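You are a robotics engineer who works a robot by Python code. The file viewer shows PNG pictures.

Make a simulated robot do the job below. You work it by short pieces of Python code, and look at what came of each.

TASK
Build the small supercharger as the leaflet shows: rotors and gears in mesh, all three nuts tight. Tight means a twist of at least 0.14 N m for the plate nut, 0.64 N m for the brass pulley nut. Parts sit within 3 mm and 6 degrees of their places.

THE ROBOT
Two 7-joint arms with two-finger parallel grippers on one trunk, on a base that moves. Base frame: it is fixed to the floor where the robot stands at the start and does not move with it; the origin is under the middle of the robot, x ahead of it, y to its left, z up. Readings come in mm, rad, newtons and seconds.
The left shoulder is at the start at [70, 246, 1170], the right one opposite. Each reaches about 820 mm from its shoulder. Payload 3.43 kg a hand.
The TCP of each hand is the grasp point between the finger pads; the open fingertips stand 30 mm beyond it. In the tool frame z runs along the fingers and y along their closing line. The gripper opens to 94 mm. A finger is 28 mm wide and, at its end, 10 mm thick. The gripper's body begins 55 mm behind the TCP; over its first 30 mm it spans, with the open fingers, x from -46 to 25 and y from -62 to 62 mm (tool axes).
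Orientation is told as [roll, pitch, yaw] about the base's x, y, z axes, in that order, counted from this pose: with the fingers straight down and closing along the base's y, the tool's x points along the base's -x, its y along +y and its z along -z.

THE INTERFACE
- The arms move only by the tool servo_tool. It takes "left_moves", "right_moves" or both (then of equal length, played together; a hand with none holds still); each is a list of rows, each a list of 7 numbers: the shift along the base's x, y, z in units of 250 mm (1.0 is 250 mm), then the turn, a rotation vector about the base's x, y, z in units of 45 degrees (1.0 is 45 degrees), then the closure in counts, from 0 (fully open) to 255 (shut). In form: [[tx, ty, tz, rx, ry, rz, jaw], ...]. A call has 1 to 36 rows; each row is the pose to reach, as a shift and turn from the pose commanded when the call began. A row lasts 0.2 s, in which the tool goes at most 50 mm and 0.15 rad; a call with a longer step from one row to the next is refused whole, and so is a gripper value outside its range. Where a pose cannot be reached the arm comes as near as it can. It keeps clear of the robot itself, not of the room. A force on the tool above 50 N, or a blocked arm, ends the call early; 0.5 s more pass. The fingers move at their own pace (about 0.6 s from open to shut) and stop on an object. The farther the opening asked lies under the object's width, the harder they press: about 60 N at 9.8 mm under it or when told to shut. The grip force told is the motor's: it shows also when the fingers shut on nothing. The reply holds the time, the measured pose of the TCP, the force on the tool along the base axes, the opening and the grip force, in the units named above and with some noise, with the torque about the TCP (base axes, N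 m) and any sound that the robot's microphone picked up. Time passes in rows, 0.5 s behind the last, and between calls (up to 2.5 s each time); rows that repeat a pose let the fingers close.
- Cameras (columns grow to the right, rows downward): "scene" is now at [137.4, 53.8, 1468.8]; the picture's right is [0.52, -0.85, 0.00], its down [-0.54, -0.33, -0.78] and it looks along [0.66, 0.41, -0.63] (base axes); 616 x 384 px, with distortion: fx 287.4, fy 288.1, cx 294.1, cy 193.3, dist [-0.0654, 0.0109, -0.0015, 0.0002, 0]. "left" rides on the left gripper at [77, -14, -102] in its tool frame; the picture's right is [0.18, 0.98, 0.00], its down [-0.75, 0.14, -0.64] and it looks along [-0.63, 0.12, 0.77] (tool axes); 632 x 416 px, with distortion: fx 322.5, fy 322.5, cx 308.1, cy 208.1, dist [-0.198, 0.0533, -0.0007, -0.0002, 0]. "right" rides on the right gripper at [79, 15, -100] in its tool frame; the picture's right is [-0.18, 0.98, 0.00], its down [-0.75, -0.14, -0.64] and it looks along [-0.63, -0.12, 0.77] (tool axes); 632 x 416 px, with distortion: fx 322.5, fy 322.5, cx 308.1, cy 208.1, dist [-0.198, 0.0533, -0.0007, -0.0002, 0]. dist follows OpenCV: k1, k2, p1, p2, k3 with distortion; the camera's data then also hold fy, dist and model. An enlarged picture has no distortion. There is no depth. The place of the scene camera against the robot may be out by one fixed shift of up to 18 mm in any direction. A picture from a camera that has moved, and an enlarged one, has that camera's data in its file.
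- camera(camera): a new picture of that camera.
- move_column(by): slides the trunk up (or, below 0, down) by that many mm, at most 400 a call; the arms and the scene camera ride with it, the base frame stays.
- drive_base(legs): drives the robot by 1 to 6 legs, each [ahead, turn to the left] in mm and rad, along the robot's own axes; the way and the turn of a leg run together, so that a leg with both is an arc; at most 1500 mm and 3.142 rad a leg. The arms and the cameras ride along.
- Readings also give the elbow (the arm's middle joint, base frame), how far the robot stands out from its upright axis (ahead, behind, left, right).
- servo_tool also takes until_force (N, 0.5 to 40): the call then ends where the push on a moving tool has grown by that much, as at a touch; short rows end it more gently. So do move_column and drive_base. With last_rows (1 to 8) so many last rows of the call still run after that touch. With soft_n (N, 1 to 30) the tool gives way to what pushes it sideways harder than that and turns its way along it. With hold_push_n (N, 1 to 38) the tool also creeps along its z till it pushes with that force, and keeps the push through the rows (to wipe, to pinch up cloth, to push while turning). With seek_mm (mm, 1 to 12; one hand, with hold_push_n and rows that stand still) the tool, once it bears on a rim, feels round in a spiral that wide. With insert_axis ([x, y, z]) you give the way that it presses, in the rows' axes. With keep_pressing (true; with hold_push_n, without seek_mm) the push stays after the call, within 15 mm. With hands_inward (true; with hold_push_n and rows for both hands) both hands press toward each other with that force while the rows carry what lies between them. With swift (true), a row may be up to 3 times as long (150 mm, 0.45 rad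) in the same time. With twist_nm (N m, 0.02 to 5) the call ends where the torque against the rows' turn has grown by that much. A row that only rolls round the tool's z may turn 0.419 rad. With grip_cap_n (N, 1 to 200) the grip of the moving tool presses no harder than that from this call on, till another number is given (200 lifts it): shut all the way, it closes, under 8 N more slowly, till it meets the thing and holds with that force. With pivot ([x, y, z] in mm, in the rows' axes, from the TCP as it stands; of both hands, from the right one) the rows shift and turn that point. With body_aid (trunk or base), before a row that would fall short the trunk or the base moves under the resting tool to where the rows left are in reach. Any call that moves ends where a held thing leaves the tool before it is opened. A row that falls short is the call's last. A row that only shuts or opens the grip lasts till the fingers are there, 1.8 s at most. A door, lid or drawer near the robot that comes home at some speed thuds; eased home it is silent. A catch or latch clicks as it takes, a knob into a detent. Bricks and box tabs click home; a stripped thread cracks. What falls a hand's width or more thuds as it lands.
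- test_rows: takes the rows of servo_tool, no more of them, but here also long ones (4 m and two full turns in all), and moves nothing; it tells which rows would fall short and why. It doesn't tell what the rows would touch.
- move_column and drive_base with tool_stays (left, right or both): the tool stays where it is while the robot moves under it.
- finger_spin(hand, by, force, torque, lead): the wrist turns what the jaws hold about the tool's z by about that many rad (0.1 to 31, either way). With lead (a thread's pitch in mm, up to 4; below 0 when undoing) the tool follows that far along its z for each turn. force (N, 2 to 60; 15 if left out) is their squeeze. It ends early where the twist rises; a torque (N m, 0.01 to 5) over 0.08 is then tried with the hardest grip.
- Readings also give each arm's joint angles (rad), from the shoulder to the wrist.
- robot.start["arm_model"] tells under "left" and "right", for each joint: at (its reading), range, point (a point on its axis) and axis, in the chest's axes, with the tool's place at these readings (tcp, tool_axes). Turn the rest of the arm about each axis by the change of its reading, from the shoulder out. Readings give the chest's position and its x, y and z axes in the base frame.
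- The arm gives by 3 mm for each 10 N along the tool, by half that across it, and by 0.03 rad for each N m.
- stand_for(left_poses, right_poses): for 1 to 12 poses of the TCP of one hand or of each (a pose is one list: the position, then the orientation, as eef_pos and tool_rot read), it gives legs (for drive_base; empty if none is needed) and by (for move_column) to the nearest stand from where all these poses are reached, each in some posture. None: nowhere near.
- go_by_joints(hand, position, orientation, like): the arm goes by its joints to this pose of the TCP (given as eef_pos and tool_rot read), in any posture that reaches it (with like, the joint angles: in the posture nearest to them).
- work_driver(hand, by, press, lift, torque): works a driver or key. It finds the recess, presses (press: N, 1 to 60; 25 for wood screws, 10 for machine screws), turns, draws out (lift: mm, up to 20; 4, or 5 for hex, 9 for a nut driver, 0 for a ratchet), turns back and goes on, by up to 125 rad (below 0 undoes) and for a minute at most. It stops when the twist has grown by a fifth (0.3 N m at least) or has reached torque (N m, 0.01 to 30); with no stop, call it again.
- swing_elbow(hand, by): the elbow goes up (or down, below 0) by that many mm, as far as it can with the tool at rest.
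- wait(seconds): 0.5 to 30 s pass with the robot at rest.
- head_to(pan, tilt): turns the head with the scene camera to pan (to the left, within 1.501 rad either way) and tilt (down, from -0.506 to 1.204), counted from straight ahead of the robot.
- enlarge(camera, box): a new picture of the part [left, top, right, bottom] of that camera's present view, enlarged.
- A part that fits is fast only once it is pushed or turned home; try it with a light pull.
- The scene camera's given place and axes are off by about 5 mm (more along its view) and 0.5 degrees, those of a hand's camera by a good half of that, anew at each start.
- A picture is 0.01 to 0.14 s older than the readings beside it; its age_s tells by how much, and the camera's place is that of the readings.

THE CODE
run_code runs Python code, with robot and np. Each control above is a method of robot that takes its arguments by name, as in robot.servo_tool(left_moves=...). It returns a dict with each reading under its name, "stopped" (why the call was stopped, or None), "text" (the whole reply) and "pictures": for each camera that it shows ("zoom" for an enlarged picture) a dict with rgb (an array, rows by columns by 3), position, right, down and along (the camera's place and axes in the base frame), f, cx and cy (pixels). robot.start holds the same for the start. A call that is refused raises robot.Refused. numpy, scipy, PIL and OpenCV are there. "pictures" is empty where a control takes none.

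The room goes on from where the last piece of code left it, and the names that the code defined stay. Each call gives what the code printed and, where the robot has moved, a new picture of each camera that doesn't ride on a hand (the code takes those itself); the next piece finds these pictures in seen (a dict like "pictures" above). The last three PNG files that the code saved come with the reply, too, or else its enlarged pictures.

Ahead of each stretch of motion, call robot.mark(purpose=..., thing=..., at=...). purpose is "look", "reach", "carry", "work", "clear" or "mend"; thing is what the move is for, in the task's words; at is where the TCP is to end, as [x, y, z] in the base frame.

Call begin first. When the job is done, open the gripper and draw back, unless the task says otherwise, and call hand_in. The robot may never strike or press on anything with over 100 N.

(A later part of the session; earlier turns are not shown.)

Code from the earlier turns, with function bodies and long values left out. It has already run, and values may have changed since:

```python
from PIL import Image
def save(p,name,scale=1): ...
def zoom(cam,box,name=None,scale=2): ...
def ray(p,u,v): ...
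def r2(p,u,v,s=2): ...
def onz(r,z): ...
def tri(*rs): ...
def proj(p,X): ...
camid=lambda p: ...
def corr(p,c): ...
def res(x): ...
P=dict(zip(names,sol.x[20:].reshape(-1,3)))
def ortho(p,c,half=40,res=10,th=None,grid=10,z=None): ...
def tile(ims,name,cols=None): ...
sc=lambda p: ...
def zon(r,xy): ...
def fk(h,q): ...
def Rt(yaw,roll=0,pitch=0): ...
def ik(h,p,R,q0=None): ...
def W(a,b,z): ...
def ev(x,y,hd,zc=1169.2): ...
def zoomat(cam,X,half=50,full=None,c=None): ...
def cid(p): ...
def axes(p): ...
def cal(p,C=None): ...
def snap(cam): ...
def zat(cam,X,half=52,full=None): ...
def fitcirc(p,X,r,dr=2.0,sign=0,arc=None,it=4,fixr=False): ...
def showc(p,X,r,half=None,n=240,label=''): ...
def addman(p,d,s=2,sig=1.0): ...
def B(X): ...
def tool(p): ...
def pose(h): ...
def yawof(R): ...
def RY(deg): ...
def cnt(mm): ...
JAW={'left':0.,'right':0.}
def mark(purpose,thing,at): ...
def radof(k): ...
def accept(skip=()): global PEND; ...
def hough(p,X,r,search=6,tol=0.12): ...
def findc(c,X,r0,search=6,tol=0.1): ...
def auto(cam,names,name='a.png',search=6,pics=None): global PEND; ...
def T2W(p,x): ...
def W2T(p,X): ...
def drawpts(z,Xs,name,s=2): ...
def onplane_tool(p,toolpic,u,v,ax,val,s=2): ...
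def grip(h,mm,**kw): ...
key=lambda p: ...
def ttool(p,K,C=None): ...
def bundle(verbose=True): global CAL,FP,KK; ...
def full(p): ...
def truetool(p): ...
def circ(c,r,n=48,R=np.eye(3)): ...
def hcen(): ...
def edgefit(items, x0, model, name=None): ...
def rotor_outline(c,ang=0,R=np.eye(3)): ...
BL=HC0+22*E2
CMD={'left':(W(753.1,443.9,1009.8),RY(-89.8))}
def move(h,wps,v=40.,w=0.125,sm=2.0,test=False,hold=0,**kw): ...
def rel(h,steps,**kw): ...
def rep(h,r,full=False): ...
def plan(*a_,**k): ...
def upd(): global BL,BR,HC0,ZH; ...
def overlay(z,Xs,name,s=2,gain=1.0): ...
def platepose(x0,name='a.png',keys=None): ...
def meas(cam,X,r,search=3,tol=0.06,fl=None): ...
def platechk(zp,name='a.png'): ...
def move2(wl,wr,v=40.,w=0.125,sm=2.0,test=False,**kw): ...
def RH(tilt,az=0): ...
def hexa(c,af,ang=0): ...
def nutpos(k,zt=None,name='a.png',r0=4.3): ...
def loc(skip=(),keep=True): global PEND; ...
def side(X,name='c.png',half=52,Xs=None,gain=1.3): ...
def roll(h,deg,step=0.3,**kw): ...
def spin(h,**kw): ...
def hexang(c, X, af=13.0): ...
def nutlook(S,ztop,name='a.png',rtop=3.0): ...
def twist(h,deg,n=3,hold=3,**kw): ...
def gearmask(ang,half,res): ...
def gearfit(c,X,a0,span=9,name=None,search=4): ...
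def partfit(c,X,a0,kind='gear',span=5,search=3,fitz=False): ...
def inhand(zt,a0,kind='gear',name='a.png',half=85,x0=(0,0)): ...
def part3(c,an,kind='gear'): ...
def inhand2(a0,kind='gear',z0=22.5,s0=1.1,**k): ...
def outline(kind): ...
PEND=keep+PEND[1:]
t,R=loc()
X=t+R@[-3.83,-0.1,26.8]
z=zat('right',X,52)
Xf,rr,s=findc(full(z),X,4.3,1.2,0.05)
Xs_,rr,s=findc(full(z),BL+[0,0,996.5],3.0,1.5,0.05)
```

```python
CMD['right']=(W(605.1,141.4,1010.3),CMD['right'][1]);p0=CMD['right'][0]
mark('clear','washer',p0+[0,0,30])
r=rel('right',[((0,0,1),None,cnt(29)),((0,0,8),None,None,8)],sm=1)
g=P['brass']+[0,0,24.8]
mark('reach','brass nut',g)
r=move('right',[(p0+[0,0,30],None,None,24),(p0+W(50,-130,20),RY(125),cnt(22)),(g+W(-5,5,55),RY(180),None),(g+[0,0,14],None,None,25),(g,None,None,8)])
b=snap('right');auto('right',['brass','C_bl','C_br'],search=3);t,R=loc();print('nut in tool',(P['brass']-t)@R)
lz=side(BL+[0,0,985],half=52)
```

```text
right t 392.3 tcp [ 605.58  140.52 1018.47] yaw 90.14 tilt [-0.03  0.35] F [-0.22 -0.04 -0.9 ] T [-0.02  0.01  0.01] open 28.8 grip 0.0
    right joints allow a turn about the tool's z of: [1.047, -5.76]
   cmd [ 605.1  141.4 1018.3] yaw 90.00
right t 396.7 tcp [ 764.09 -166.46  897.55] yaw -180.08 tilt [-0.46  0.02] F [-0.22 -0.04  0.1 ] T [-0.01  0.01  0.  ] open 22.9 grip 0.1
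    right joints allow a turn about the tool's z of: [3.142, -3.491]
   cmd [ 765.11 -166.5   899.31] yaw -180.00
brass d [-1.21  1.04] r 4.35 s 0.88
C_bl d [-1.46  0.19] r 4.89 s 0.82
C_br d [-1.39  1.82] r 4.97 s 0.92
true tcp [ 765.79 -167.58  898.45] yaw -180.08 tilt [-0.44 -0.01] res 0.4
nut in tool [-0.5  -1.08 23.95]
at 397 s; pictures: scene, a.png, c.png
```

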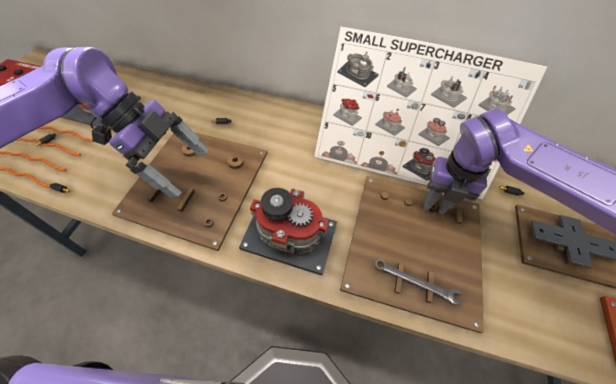

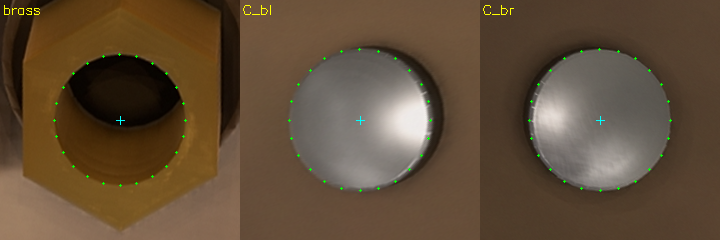

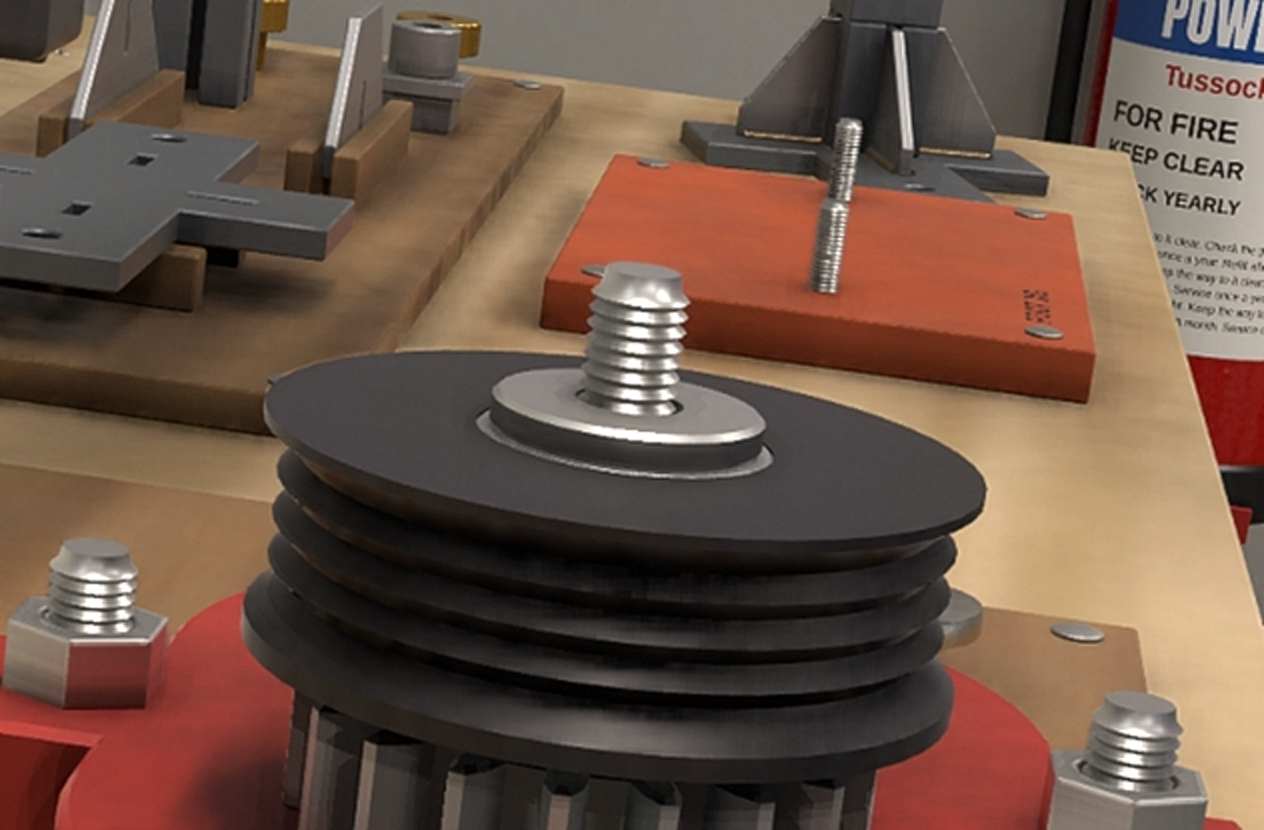

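```python
r=rel('right',[((-0.5,0.9,0.6),None,None,0.9),((-0.5,0.9,0.6),None,cnt(8.5))],sm=1,hold=2)
b=snap('right');auto('right',['brass','C_bl','C_br'],search=3);nz=PEND[0];t,R=loc(skip=['brass'])
nt=(onz(ray(full(nz[0]),nz[2],nz[3]),P['brass'][2])-t)@R;print('nut in tool',nt)
CMD['right']=((CMD['right'][0]*0.5+t*0.5),RY(180))
ST=BL+W(-0.1,0,996.5);P['rotTop']=ST.copy()
mark('carry','brass nut',ST+[0,0,24])
p0=CMD['right'][0];tg=ST+[0,0,nt[2]+6.5+6]-RY(240)@[nt[0],nt[1],0]
wps=[(p0+[0,0,10],None,None,5),(p0+W(-20,25,120),RY(190),None,32),(tg+W(15,-55,22),RY(235),None),(tg+[0,0,10],RY(240),None,20),(tg,None,None,8)]
r=move('right',wps);print(r['right_joint angles'])
b=snap('right');save(b,'b.png',1);lz=side(ST)
auto('right',['stud_b','stud_f','B_br','B_fl','C_fl','C_bl','A_fr'],search=3)
```

```text
right t 397.9 tcp [ 763.33 -164.31  899.28] yaw -180.11 tilt [-0.42  0.02] F [0.22 0.04 0.7 ] T [-0.03  0.02  0.02] open 12.4 grip 26.1
    right joints allow a turn about the tool's z of: [3.142, -3.491]
   cmd [ 764.61 -165.6   899.91] yaw -180.00
brass d [-1.66  2.26] r 4.36 s 0.69
C_bl d [-1.65  0.1 ] r 4.89 s 0.83
C_br d [-1.69  1.83] r 4.96 s 0.93
true tcp [ 765.27 -165.46  900.28] yaw -180.09 tilt [-0.39 -0.  ] res 0.1
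nut in tool [-0.28 -0.14 25.78]
right t 402.1 tcp [ 605.04  144.14 1033.43] yaw -120.07 tilt [-0.26 -0.09] F [ 0.86 -0.98 -1.3 ] T [ 0.01  0.03 -0.04] open 12.4 grip 25.8
    right joints allow a turn about the tool's z of: [3.665, -2.967]
   cmd [ 605.43  145.48 1034.78] yaw -120.00
[1.731, 0.157, 1.583, 1.644, 1.103, 1.944, 0.017]
stud_b d [-1.72 -0.07] r 2.96 s 0.64
stud_f d [-0.83  1.31] r 2.68 s 0.12
B_br d [-1.95 -0.68] r 5.00 s 0.98
B_fl d [-1.46 -0.92] r 4.79 s 0.87
C_fl d [-0.55  1.88] r 4.51 s 0.01
C_bl d [-2.24 -0.62] r 4.97 s 0.77
A_fr d [-1.24 -1.28] r 4.77 s 0.89
at 402 s; pictures: scene, b.png, c.png, a.png
```

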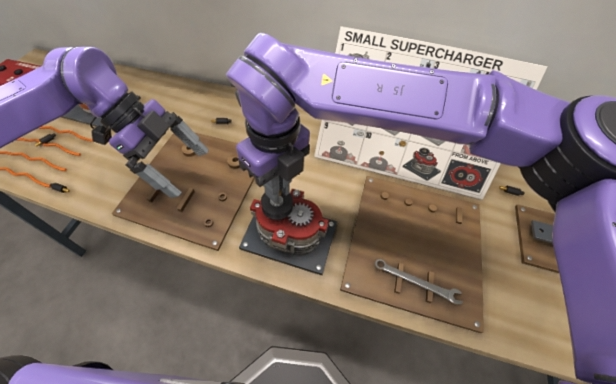

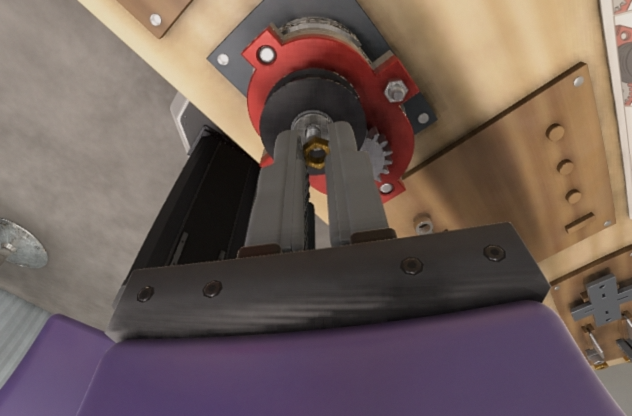

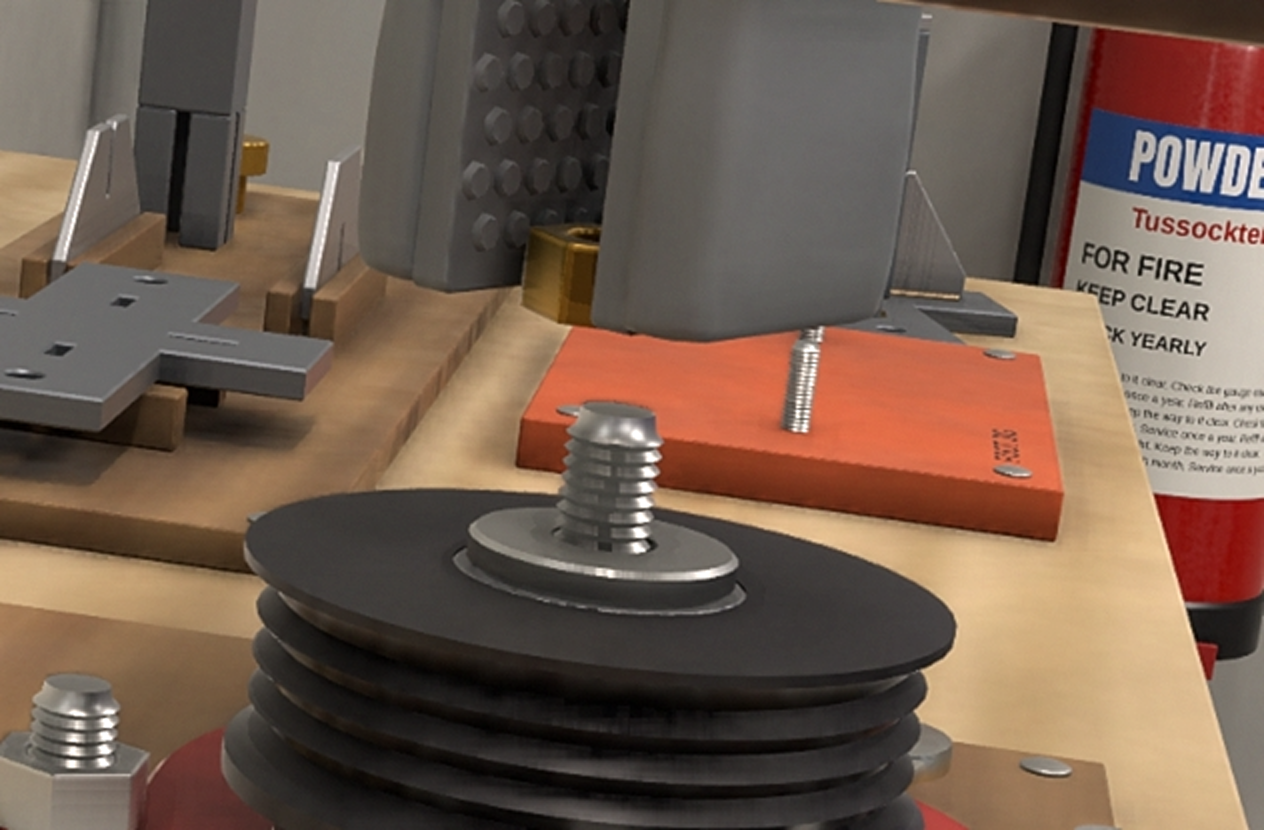

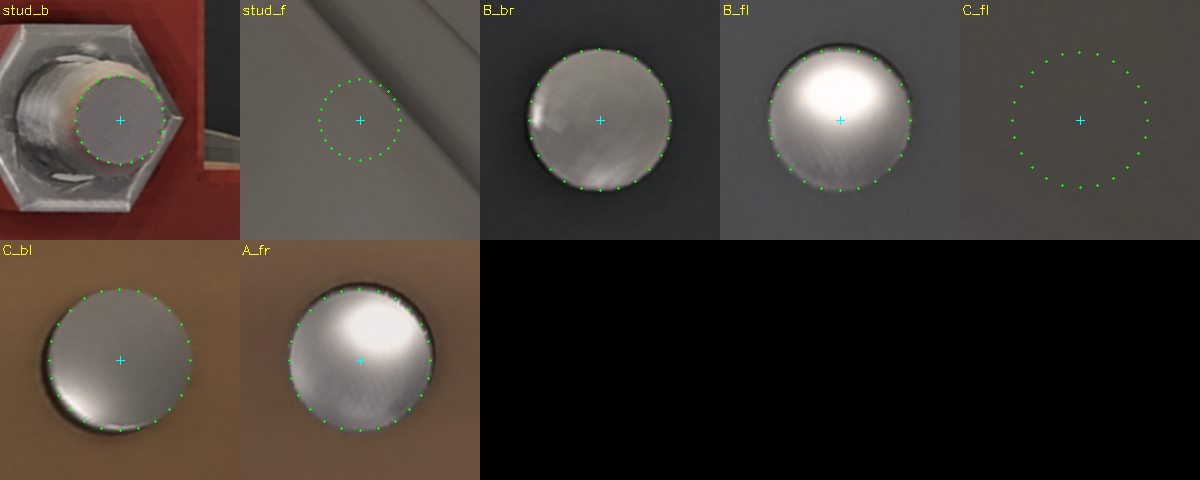

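```python
t,R=loc(skip=['stud_f','C_fl'])
n=t+R@[nt[0],nt[1],nt[2]+6.5];d=B(ST-n);print('shaft - nut',d)
r=rel('right',[((d[0]*0.9,d[1]*0.9,-2),None,None,1.2),((d[0]*0.9,d[1]*0.9,-17),None,None,1.8)],until_force=4,sm=1)
lz=side(ST-[0,0,6]);nutpos('brass',nt[2],name='a.png')
def holdpose(phi,az=0,zc=968.,dz=22.):
    Rh=RH(phi,az);return BL+[0,0,zc]-Rh@[0,0,dz],Rh
for phi,az in[(80,0),(80,20),(75,0),(80,35)]:
    hp,Rh=holdpose(phi,az);print(phi,az,B(hp));move('left',[(hp-Rh@[0,0,65],Rh,cnt(72)),(hp,None,None,15)],test=True)
```

```text
true tcp [ 606.7   144.44 1034.43] yaw -120.04 tilt [-0.19  0.13] res 0.6
shaft - nut [-1.17  0.97 -5.65]
right t 404.4 tcp [ 602.6   146.93 1026.21] yaw -120.04 tilt [-0.29 -0.13] F [-0.39 -0.62  0.6 ] T [-0.01 -0.02  0.  ] open 12.4 grip 26.5
    right joints allow a turn about the tool's z of: [3.665, -2.967]
    stopped in row 9 (right hand): the force on the tool changed by as much as was asked; the commanded pose now lies on the row's line, as far along as the tool got
   cmd [ 604.38  146.36 1026.22] yaw -120.00
nut in tool [-0.3  -0.17 25.78] r 4.40 s 0.63
80 0 [605.26 166.97 971.82]
13 every row is in reach
80 20 [597.85 165.67 971.82]
14 every row is in reach
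75 0 [605.26 166.56 973.69]
12 every row is in reach
80 35 [592.84 163.06 971.82]
15 every row is in reach
at 404 s; pictures: scene, c.png, a.png
```

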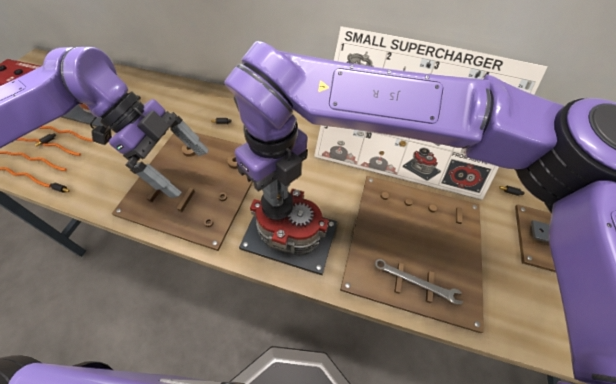

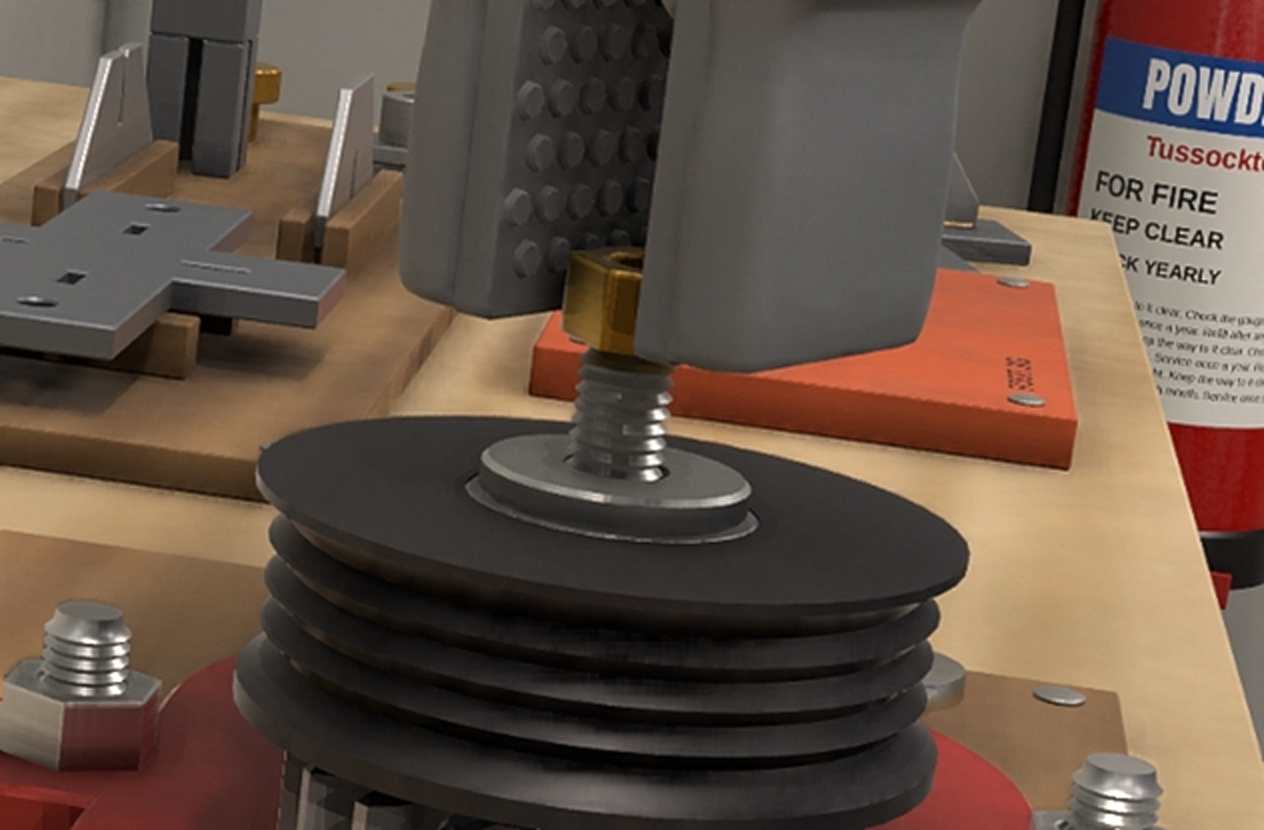

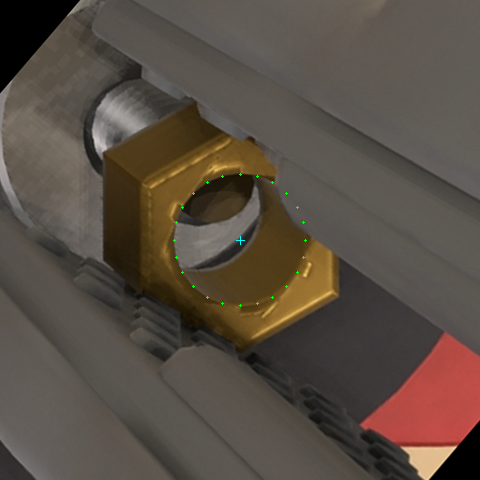

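```python
b=snap('right');auto('right',['stud_b','B_br','B_fl','C_bl','A_fr'],search=4);t,R=loc()
n=t+R@[nt[0],nt[1],nt[2]+6.5];d=B(ST-n);print('shaft - nut',d)
r=rel('right',[((d[0],d[1],0),None,None,0.7),((d[0],d[1],-8),None,None,1.5)],until_force=4,sm=1)
lz=side(ST-[0,0,6]);nutpos('brass',nt[2],name='a.png')
```

```text
stud_b d [-0.77  0.78] r 3.01 s 0.62
B_br d [-0.98  0.23] r 5.01 s 0.97
B_fl d [-0.63 -0.07] r 4.80 s 0.87
C_bl d [-1.23  0.39] r 4.97 s 0.78
A_fr d [-0.41 -0.42] r 4.78 s 0.90
true tcp [ 603.33  146.48 1027.15] yaw -120.05 tilt [-0.23  0.06] res 0.8
shaft - nut [ 2.22 -1.03  1.63]
right t 406.8 tcp [ 605.76  145.93 1021.65] yaw -120.10 tilt [-0.38  0.01] F [-1.2  1.6  0.7] T [ 0.09  0.05 -0.01] open 12.4 grip 26.5
    right joints allow a turn about the tool's z of: [3.665, -2.967]
    stopped in row 10 (right hand): the force on the tool changed by as much as was asked; the commanded pose now lies on the row's line, as far along as the tool got
   cmd [ 606.6   145.33 1021.65] yaw -120.00
nut in tool [-0.14 -0.14 25.78] r 4.34 s 0.66
at 407 s; pictures: scene, c.png, a.png
```

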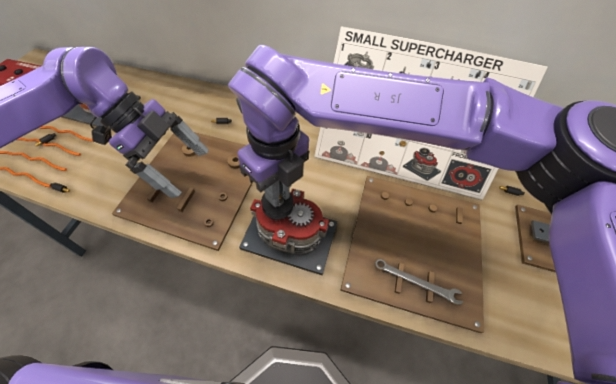

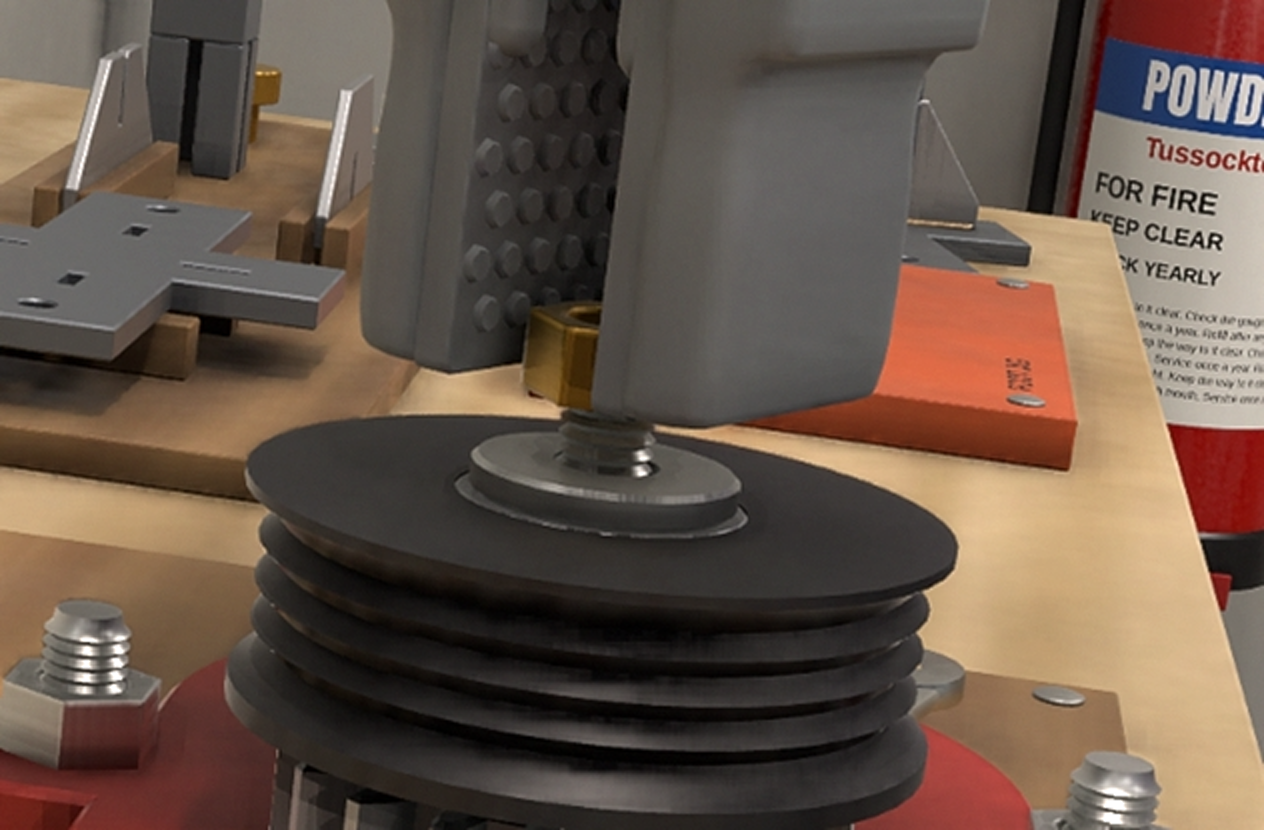

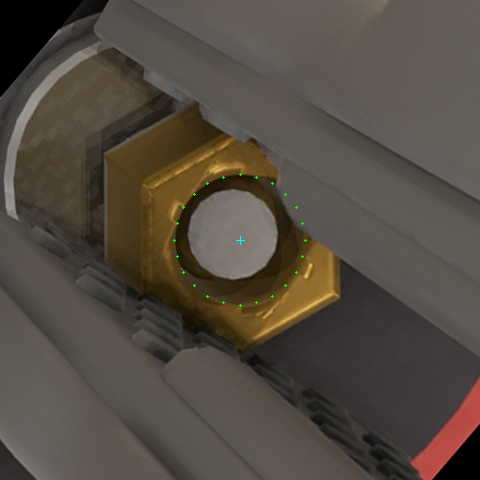

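```python
hp,Rh=holdpose(80,0);CMD['left']=(W(605.6,334.8,1015.8),RH(35))
mark('reach','pulley (to hold it against the twist)',hp)
r=move('left',[(hp-Rh@[0,0,90]+[0,0,4],RH(76),cnt(72)),(hp-Rh@[0,0,50],Rh,None,20)]);print(r['left_joint angles'],B(np.array(r['left_elbow'])))
lb=snap('left');Image.fromarray(lb['rgb'][::-1,::-1]).resize((1264,832),Image.LANCZOS).save('b.png')
save(zat('scene',W(605,220,1000),110),'a.png',2)
```

```text
left t 409.3 tcp [604.76 216.55 981.69] yaw -90.77 tilt [ -0.15 -56.38] F [ 0.34 -0.62  0.8 ] T [-0.03  0.01 -0.01] open 72.1 grip 0.2
    left joints allow a turn about the tool's z of: [4.189, -2.269]
   cmd [605.26 216.21 980.5 ] yaw -90.00
[1.401, 1.164, 1.346, 1.829, 2.621, 1.237, 0.927] [ 317.43  522.74 1135.4 ]
at 409 s; pictures: scene, b.png, a.png
```

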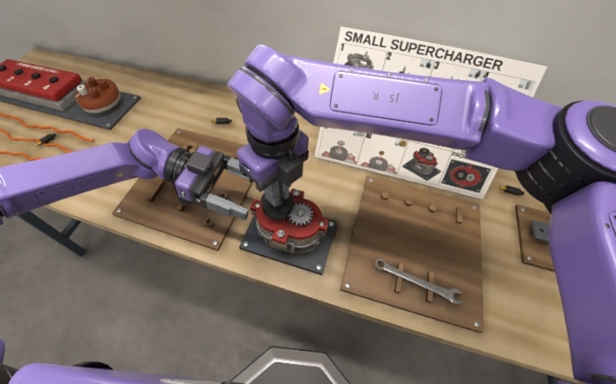

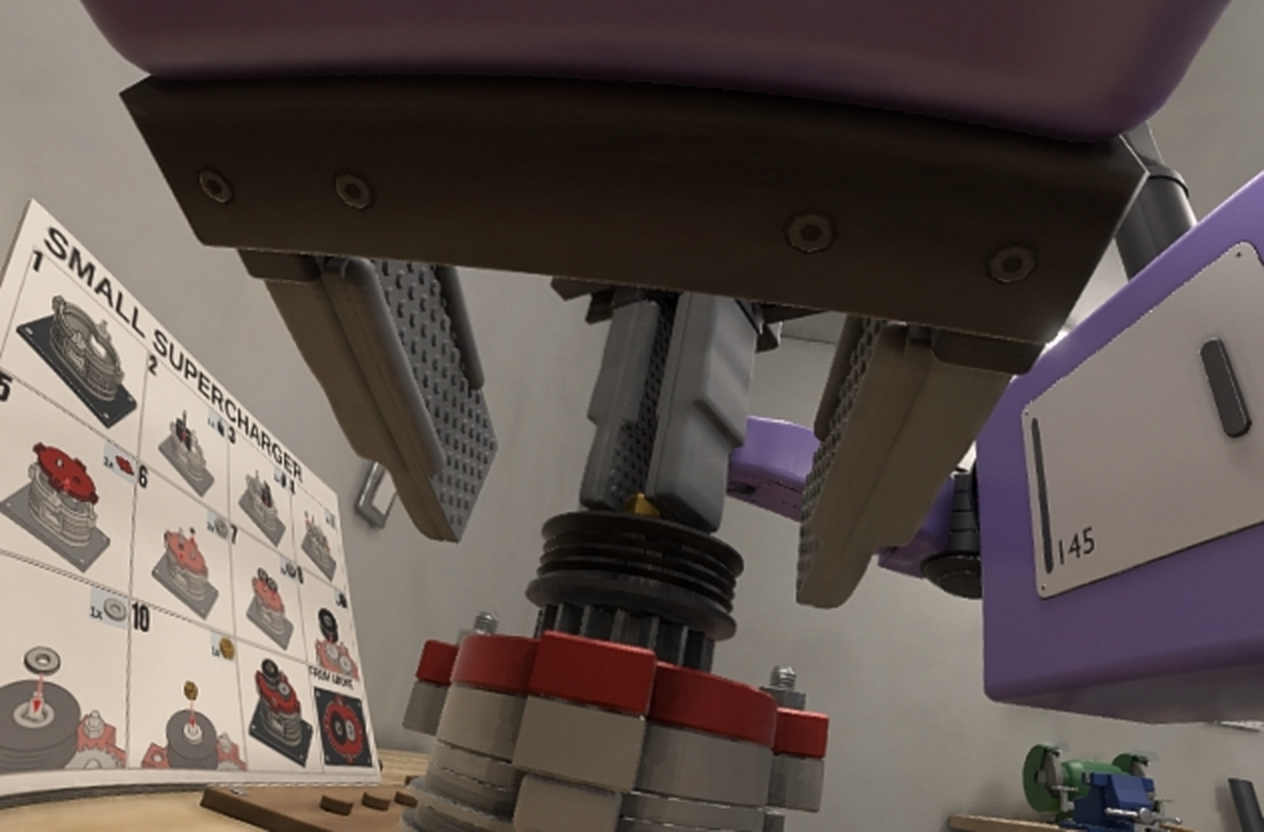

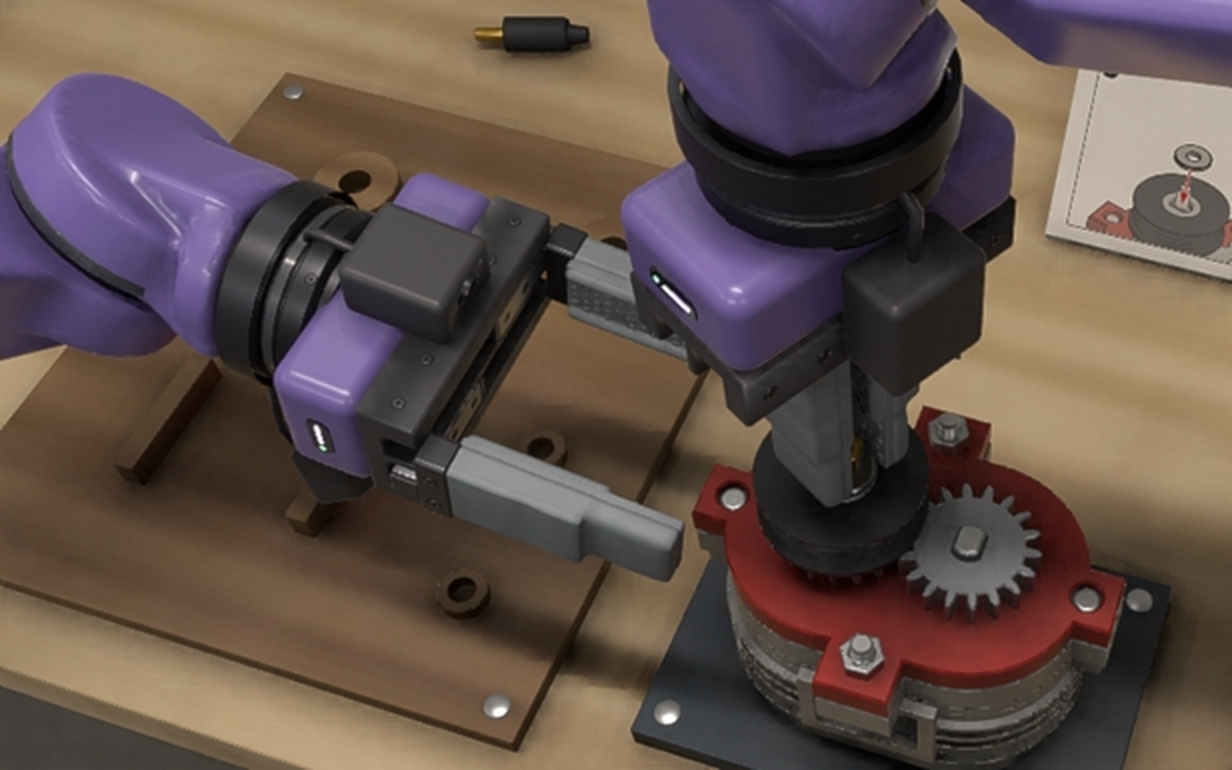

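```python
import inspect
print(B(CMD['left'][0]), B(CMD['right'][0]), JAW)
print(B(hp))
```

```text
[605.26 216.21 980.5 ] [ 606.6   145.33 1021.65] {'left': 59.68085106382979, 'right': 231.9414893617021}
[605.26 166.97 971.82]
at 409 s; pictures: none, as the robot has not moved
```

```python
robot.mark(purpose='reach',thing='pulley',at=[float(x) for x in hp])
r=move('left',[(hp,None,None,12)],until_force=6)
fl=snap('left');save(fl,'a.png',1.5)
fr=snap('right');save(fr,'b.png',1.5)
```

```text
left t 412.1 tcp [605.01 167.37 974.12] yaw -91.09 tilt [ -0.14 -56.39] F [ 0.44 -0.65  0.3 ] T [ 0.   -0.02 -0.01] open 72.1 grip 0.0
    left joints allow a turn about the tool's z of: [4.189, -2.094]
   cmd [605.26 166.97 971.82] yaw -90.00
at 412 s; pictures: scene, a.png, b.png
```

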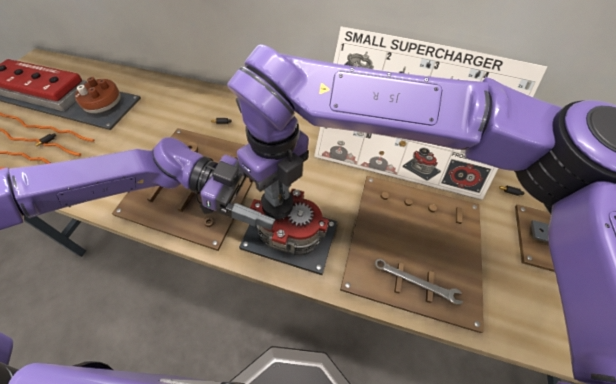

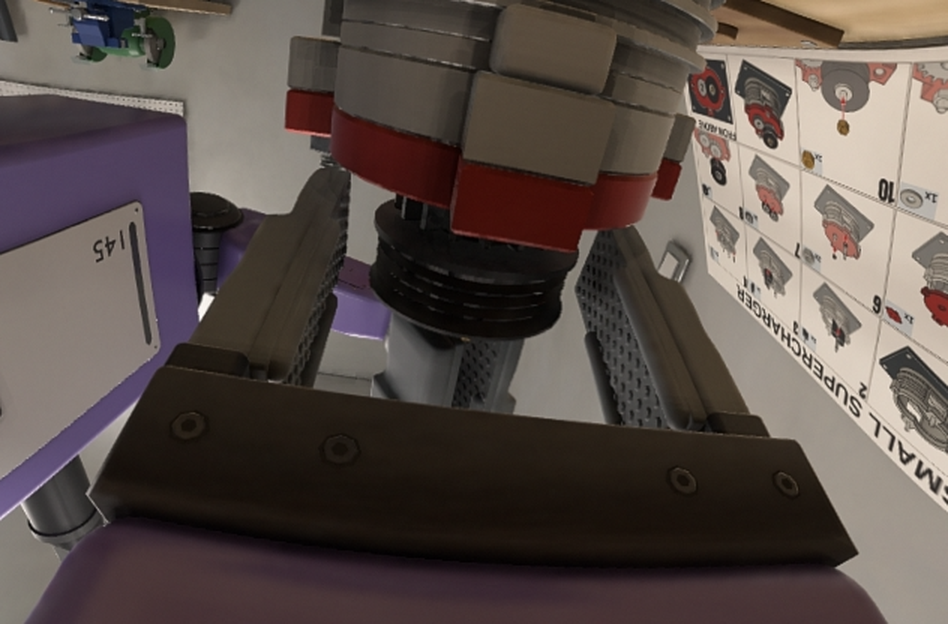

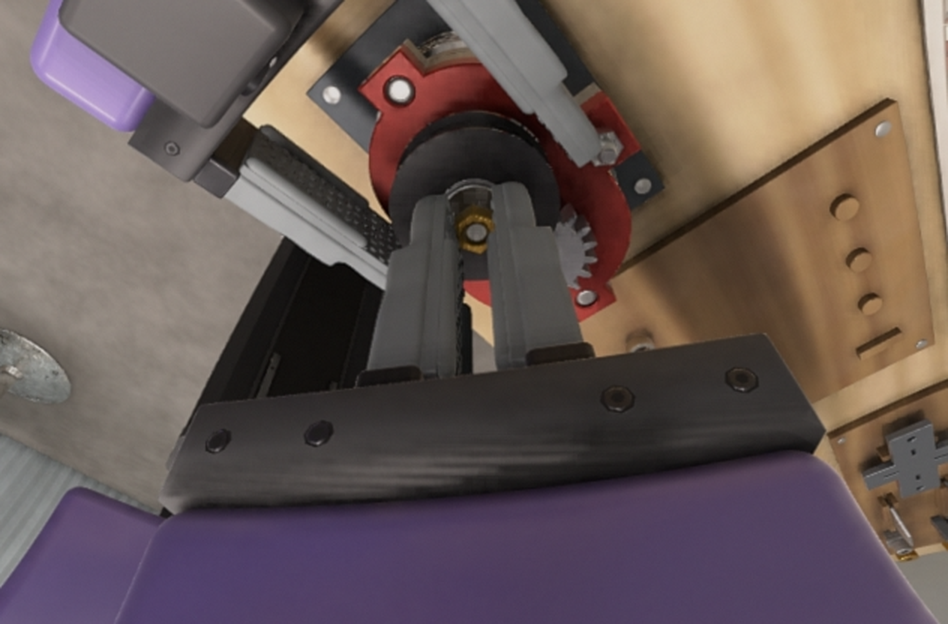

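```python
fl=snap('left');c=cal(fl)
t_,R_=tool(fl);print(B(t_))
BLw=BL if abs(B(BL)[0]-605.26)<1 else None
print(BL,B(BL))
pts=[]
for z in (963,982.3):
    for a in np.linspace(0,2*np.pi,72,endpoint=False):
        pts.append(W(605.26+29*np.cos(a),145.31+29*np.sin(a),z))
z=zoom('left',[208,80,448,238]);z['cam']='left'
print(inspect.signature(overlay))
overlay(z,[np.array(pts)],'a.png',gain=1.6)
```

```text
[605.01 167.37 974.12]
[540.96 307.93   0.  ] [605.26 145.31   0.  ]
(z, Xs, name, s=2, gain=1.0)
at 412 s; pictures: a.png
```

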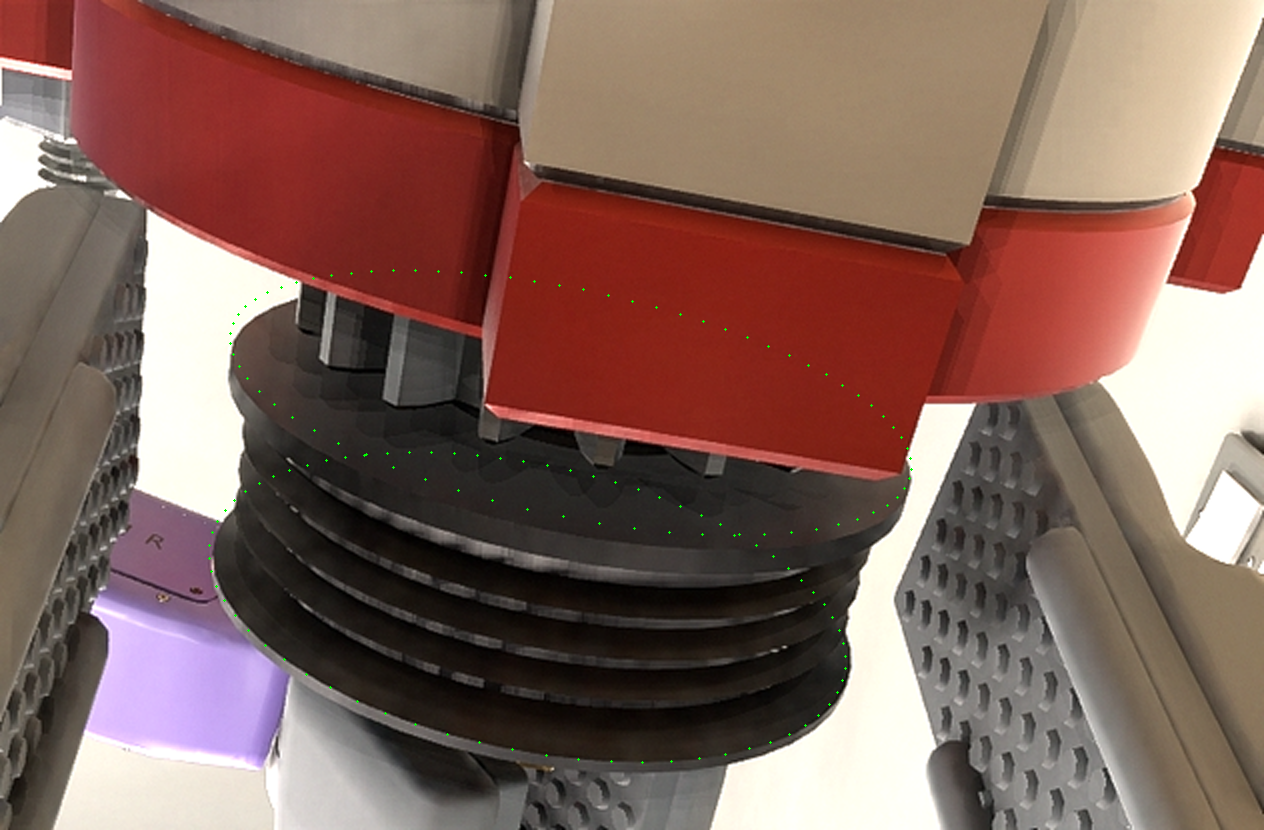

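```python
robot.mark(purpose='work',thing='pulley (hold it still)',at=[float(x) for x in hp])
r=grip('left',48)
print({k:r[k] for k in ('right_wrist_force','right_ft_torque','right_opening')})
fr=snap('right');save(fr,'b.png',1.5)
```

```text
left t 412.6 tcp [605.49 167.49 974.2 ] yaw -91.17 tilt [ -0.05 -56.39] F [ 2.98 -0.86 -1.  ] T [-0.01  0.01  0.03] open 56.3 grip 47.7
    left joints allow a turn about the tool's z of: [4.189, -2.094]
{'right_wrist_force': [-1.9, -1.1, -0.1], 'right_ft_torque': [-0.02, 0.12, 0.03], 'right_opening': 12.4}
at 413 s; pictures: scene, b.png
```

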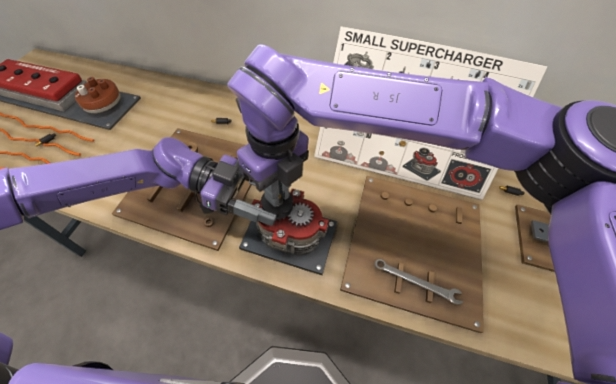

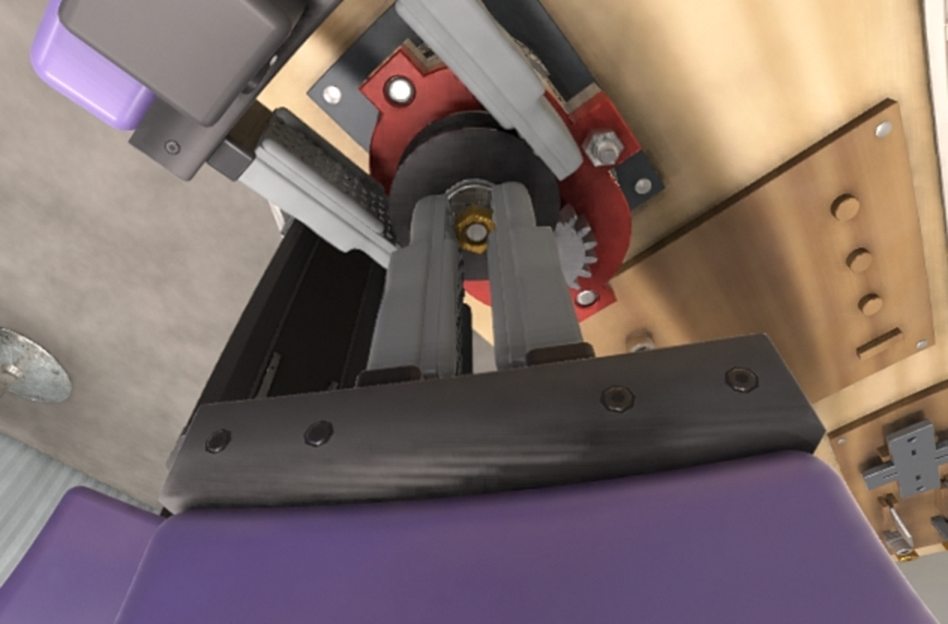

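```python
robot.mark(purpose='work',thing='brass nut',at=[float(x) for x in W(605.2,145.3,1017)])
r=roll('right',120,hold_push_n=3)
print(r['left_wrist_force'],r['left_ft_torque'],r['right_joint angles'])
fr=snap('right');save(fr,'b.png',1.5)
print(nutlook(ST,996.3))
```

```text
right t 414.7 tcp [ 605.06  146.03 1020.77] yaw 120.24 tilt [-0.22  0.2 ] F [-3.8   1.62  2.2 ] T [-0.02  0.11  0.03] open 12.4 grip 26.0
    right joints allow a turn about the tool's z of: [1.571, -5.061]
[3.3, 0.3, -0.4] [0.04, 0.01, 0.04] [1.522, 0.14, 1.747, 1.651, 0.782, 2.162, 2.0]
stud in tool [ 1.06  0.06 24.26] s 0.92 nut angle 1.0 hand - nut -0.8
(np.float64(1.0), np.float64(-0.7628055082162462), array([  0.62,  -0.72, -24.27]))
at 415 s; pictures: scene, b.png, a.png
```

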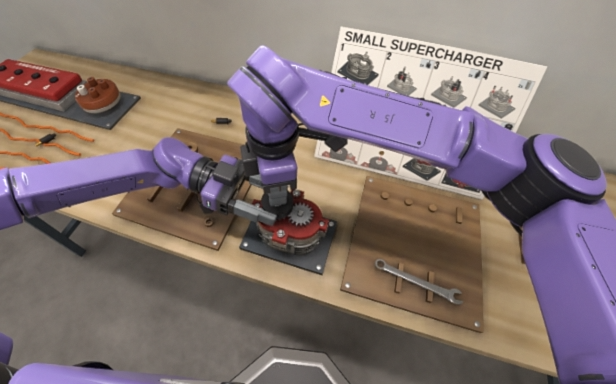

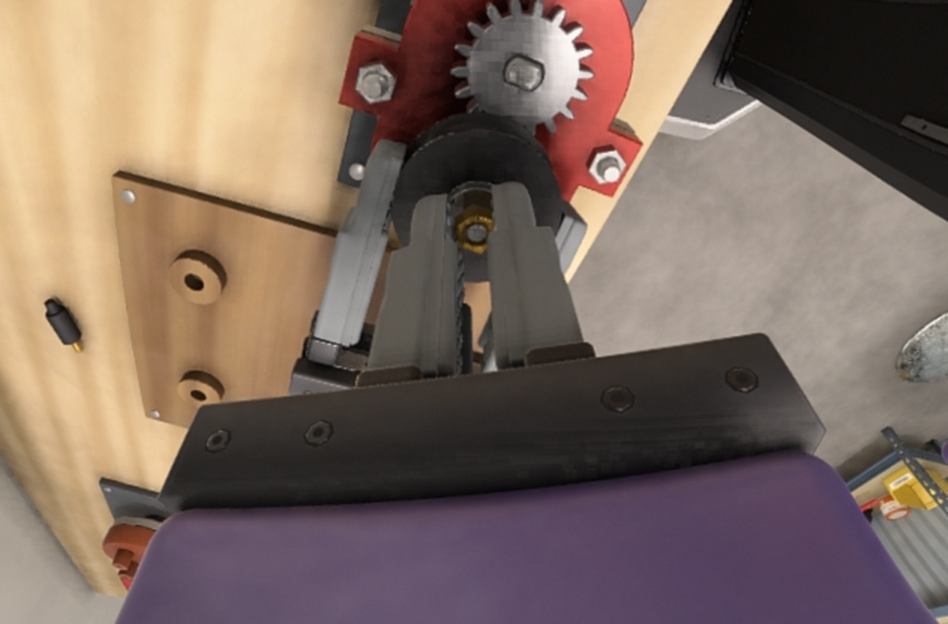

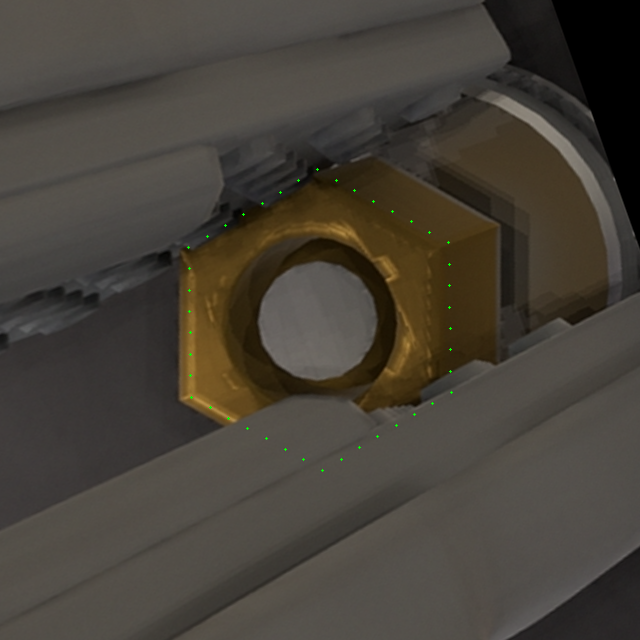

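```python
r=spin('right',by=28,force=15,torque=0.76,lead=1.25)
print(r['left_wrist_force'],r['left_ft_torque'],r['left_opening'])
fr=snap('right');save(fr,'b.png',1.5)
print(nutlook(ST,992.5))
```

```text
right t 478.4 tcp [ 605.42  144.34 1015.41] yaw 49.24 tilt [0.32 0.52] F [-0.01  1.04  0.5 ] T [-0.02 -0.02  0.  ] open 21.5 grip 0.0
    fingers rolled: 20.071
    strokes: 7
[1.321, 0.093, 1.92, 1.662, 0.391, 2.443, 3.03] ['stopped', 'text', 't', 'trunk travel left (down, up)', 'robot x, y, heading', 'stands out', 'chest position', 'chest axes', 'head pan, tilt', 'fingers rolled', 'strokes', 'pictures']
[0.1, -0.1, 1.1] [-0.02, -0.02, 0.0] 56.3
stud in tool [ 0.93  0.3  18.91] s 0.94 nut angle 49.5 hand - nut -0.3
(np.float64(49.5), np.float64(-0.2552538992794524), array([ -0.6 ,  -0.53, -18.91]))
at 478 s; pictures: scene, b.png, a.png
```

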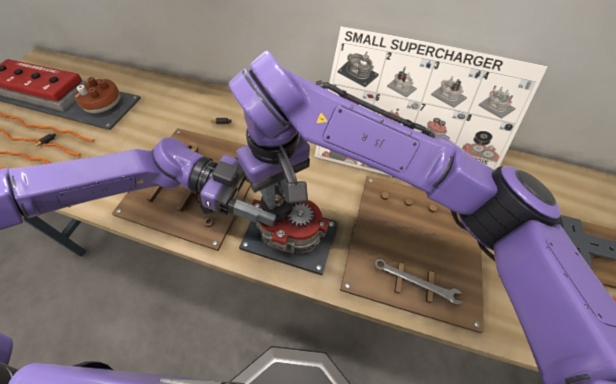

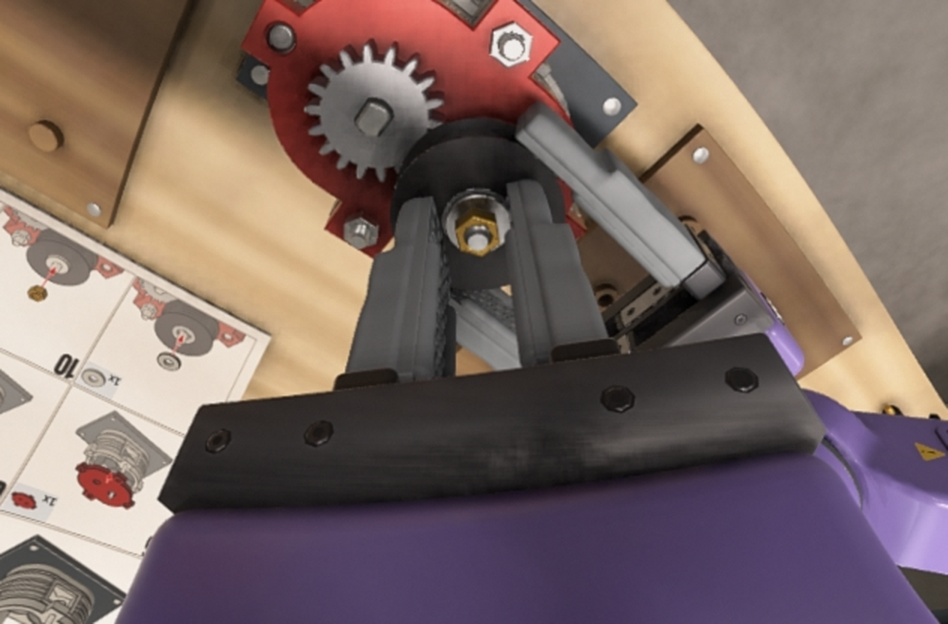

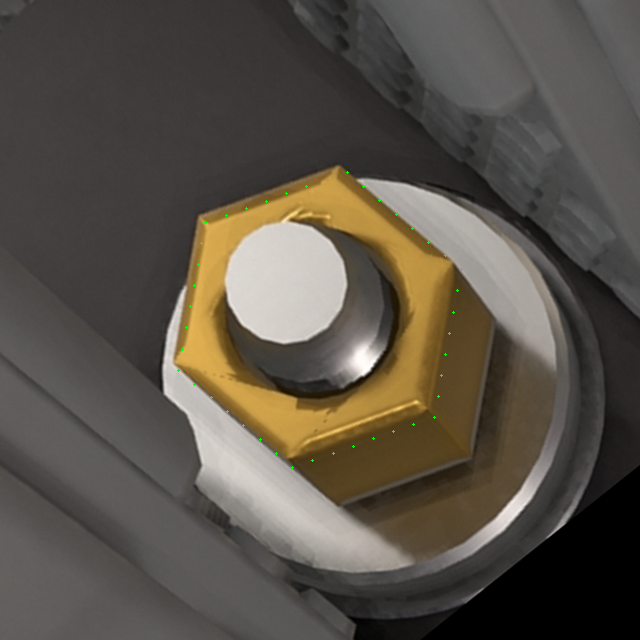

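```python
print(list(P.keys()))
auto('right',['stud_f','stud_b','A_fl','B_fr','B_br','B_fl','A_fr'] if 'A_fl' in P else ['stud_f','stud_b'])
```

```text
['A_fl', 'A_fr', 'A_br', 'pin1', 'pin2', 'rotLtop', 'pl_f', 'pl_b', 'pl_l', 'pl_r', 'pl_cl', 'pl_cr', 'B_fl', 'B_fr', 'stud_f', 'dow_l', 'C_fr', 'C_br', 'washer', 'pulley', 'gear2', 'brass', 'nut2', 'nut1', 'C_fl', 'ring', 'C_bl', 'B_br', 'B_bl', 'gear1', 'A_bl', 'dow_r', 'stud_b', 'hole_l', 'hole_r', 'rotTop', 'pinL', 'pinR']
stud_f d [ 0.1  -1.23] r 2.95 s 0.97
stud_b d [-0.42 -1.24] r 2.96 s 0.69
A_fl d [ 0.83 -0.84] r 4.96 s 0.81
B_fr d [12.2  12.29] r 4.33 s 0.00
B_br d [ 0.01 -0.45] r 4.97 s 0.81
B_fl d [ 0.66 -1.  ] r 4.83 s 0.85
A_fr d [ 0.82 -1.11] r 4.81 s 0.84
at 478 s; pictures: a.png
```

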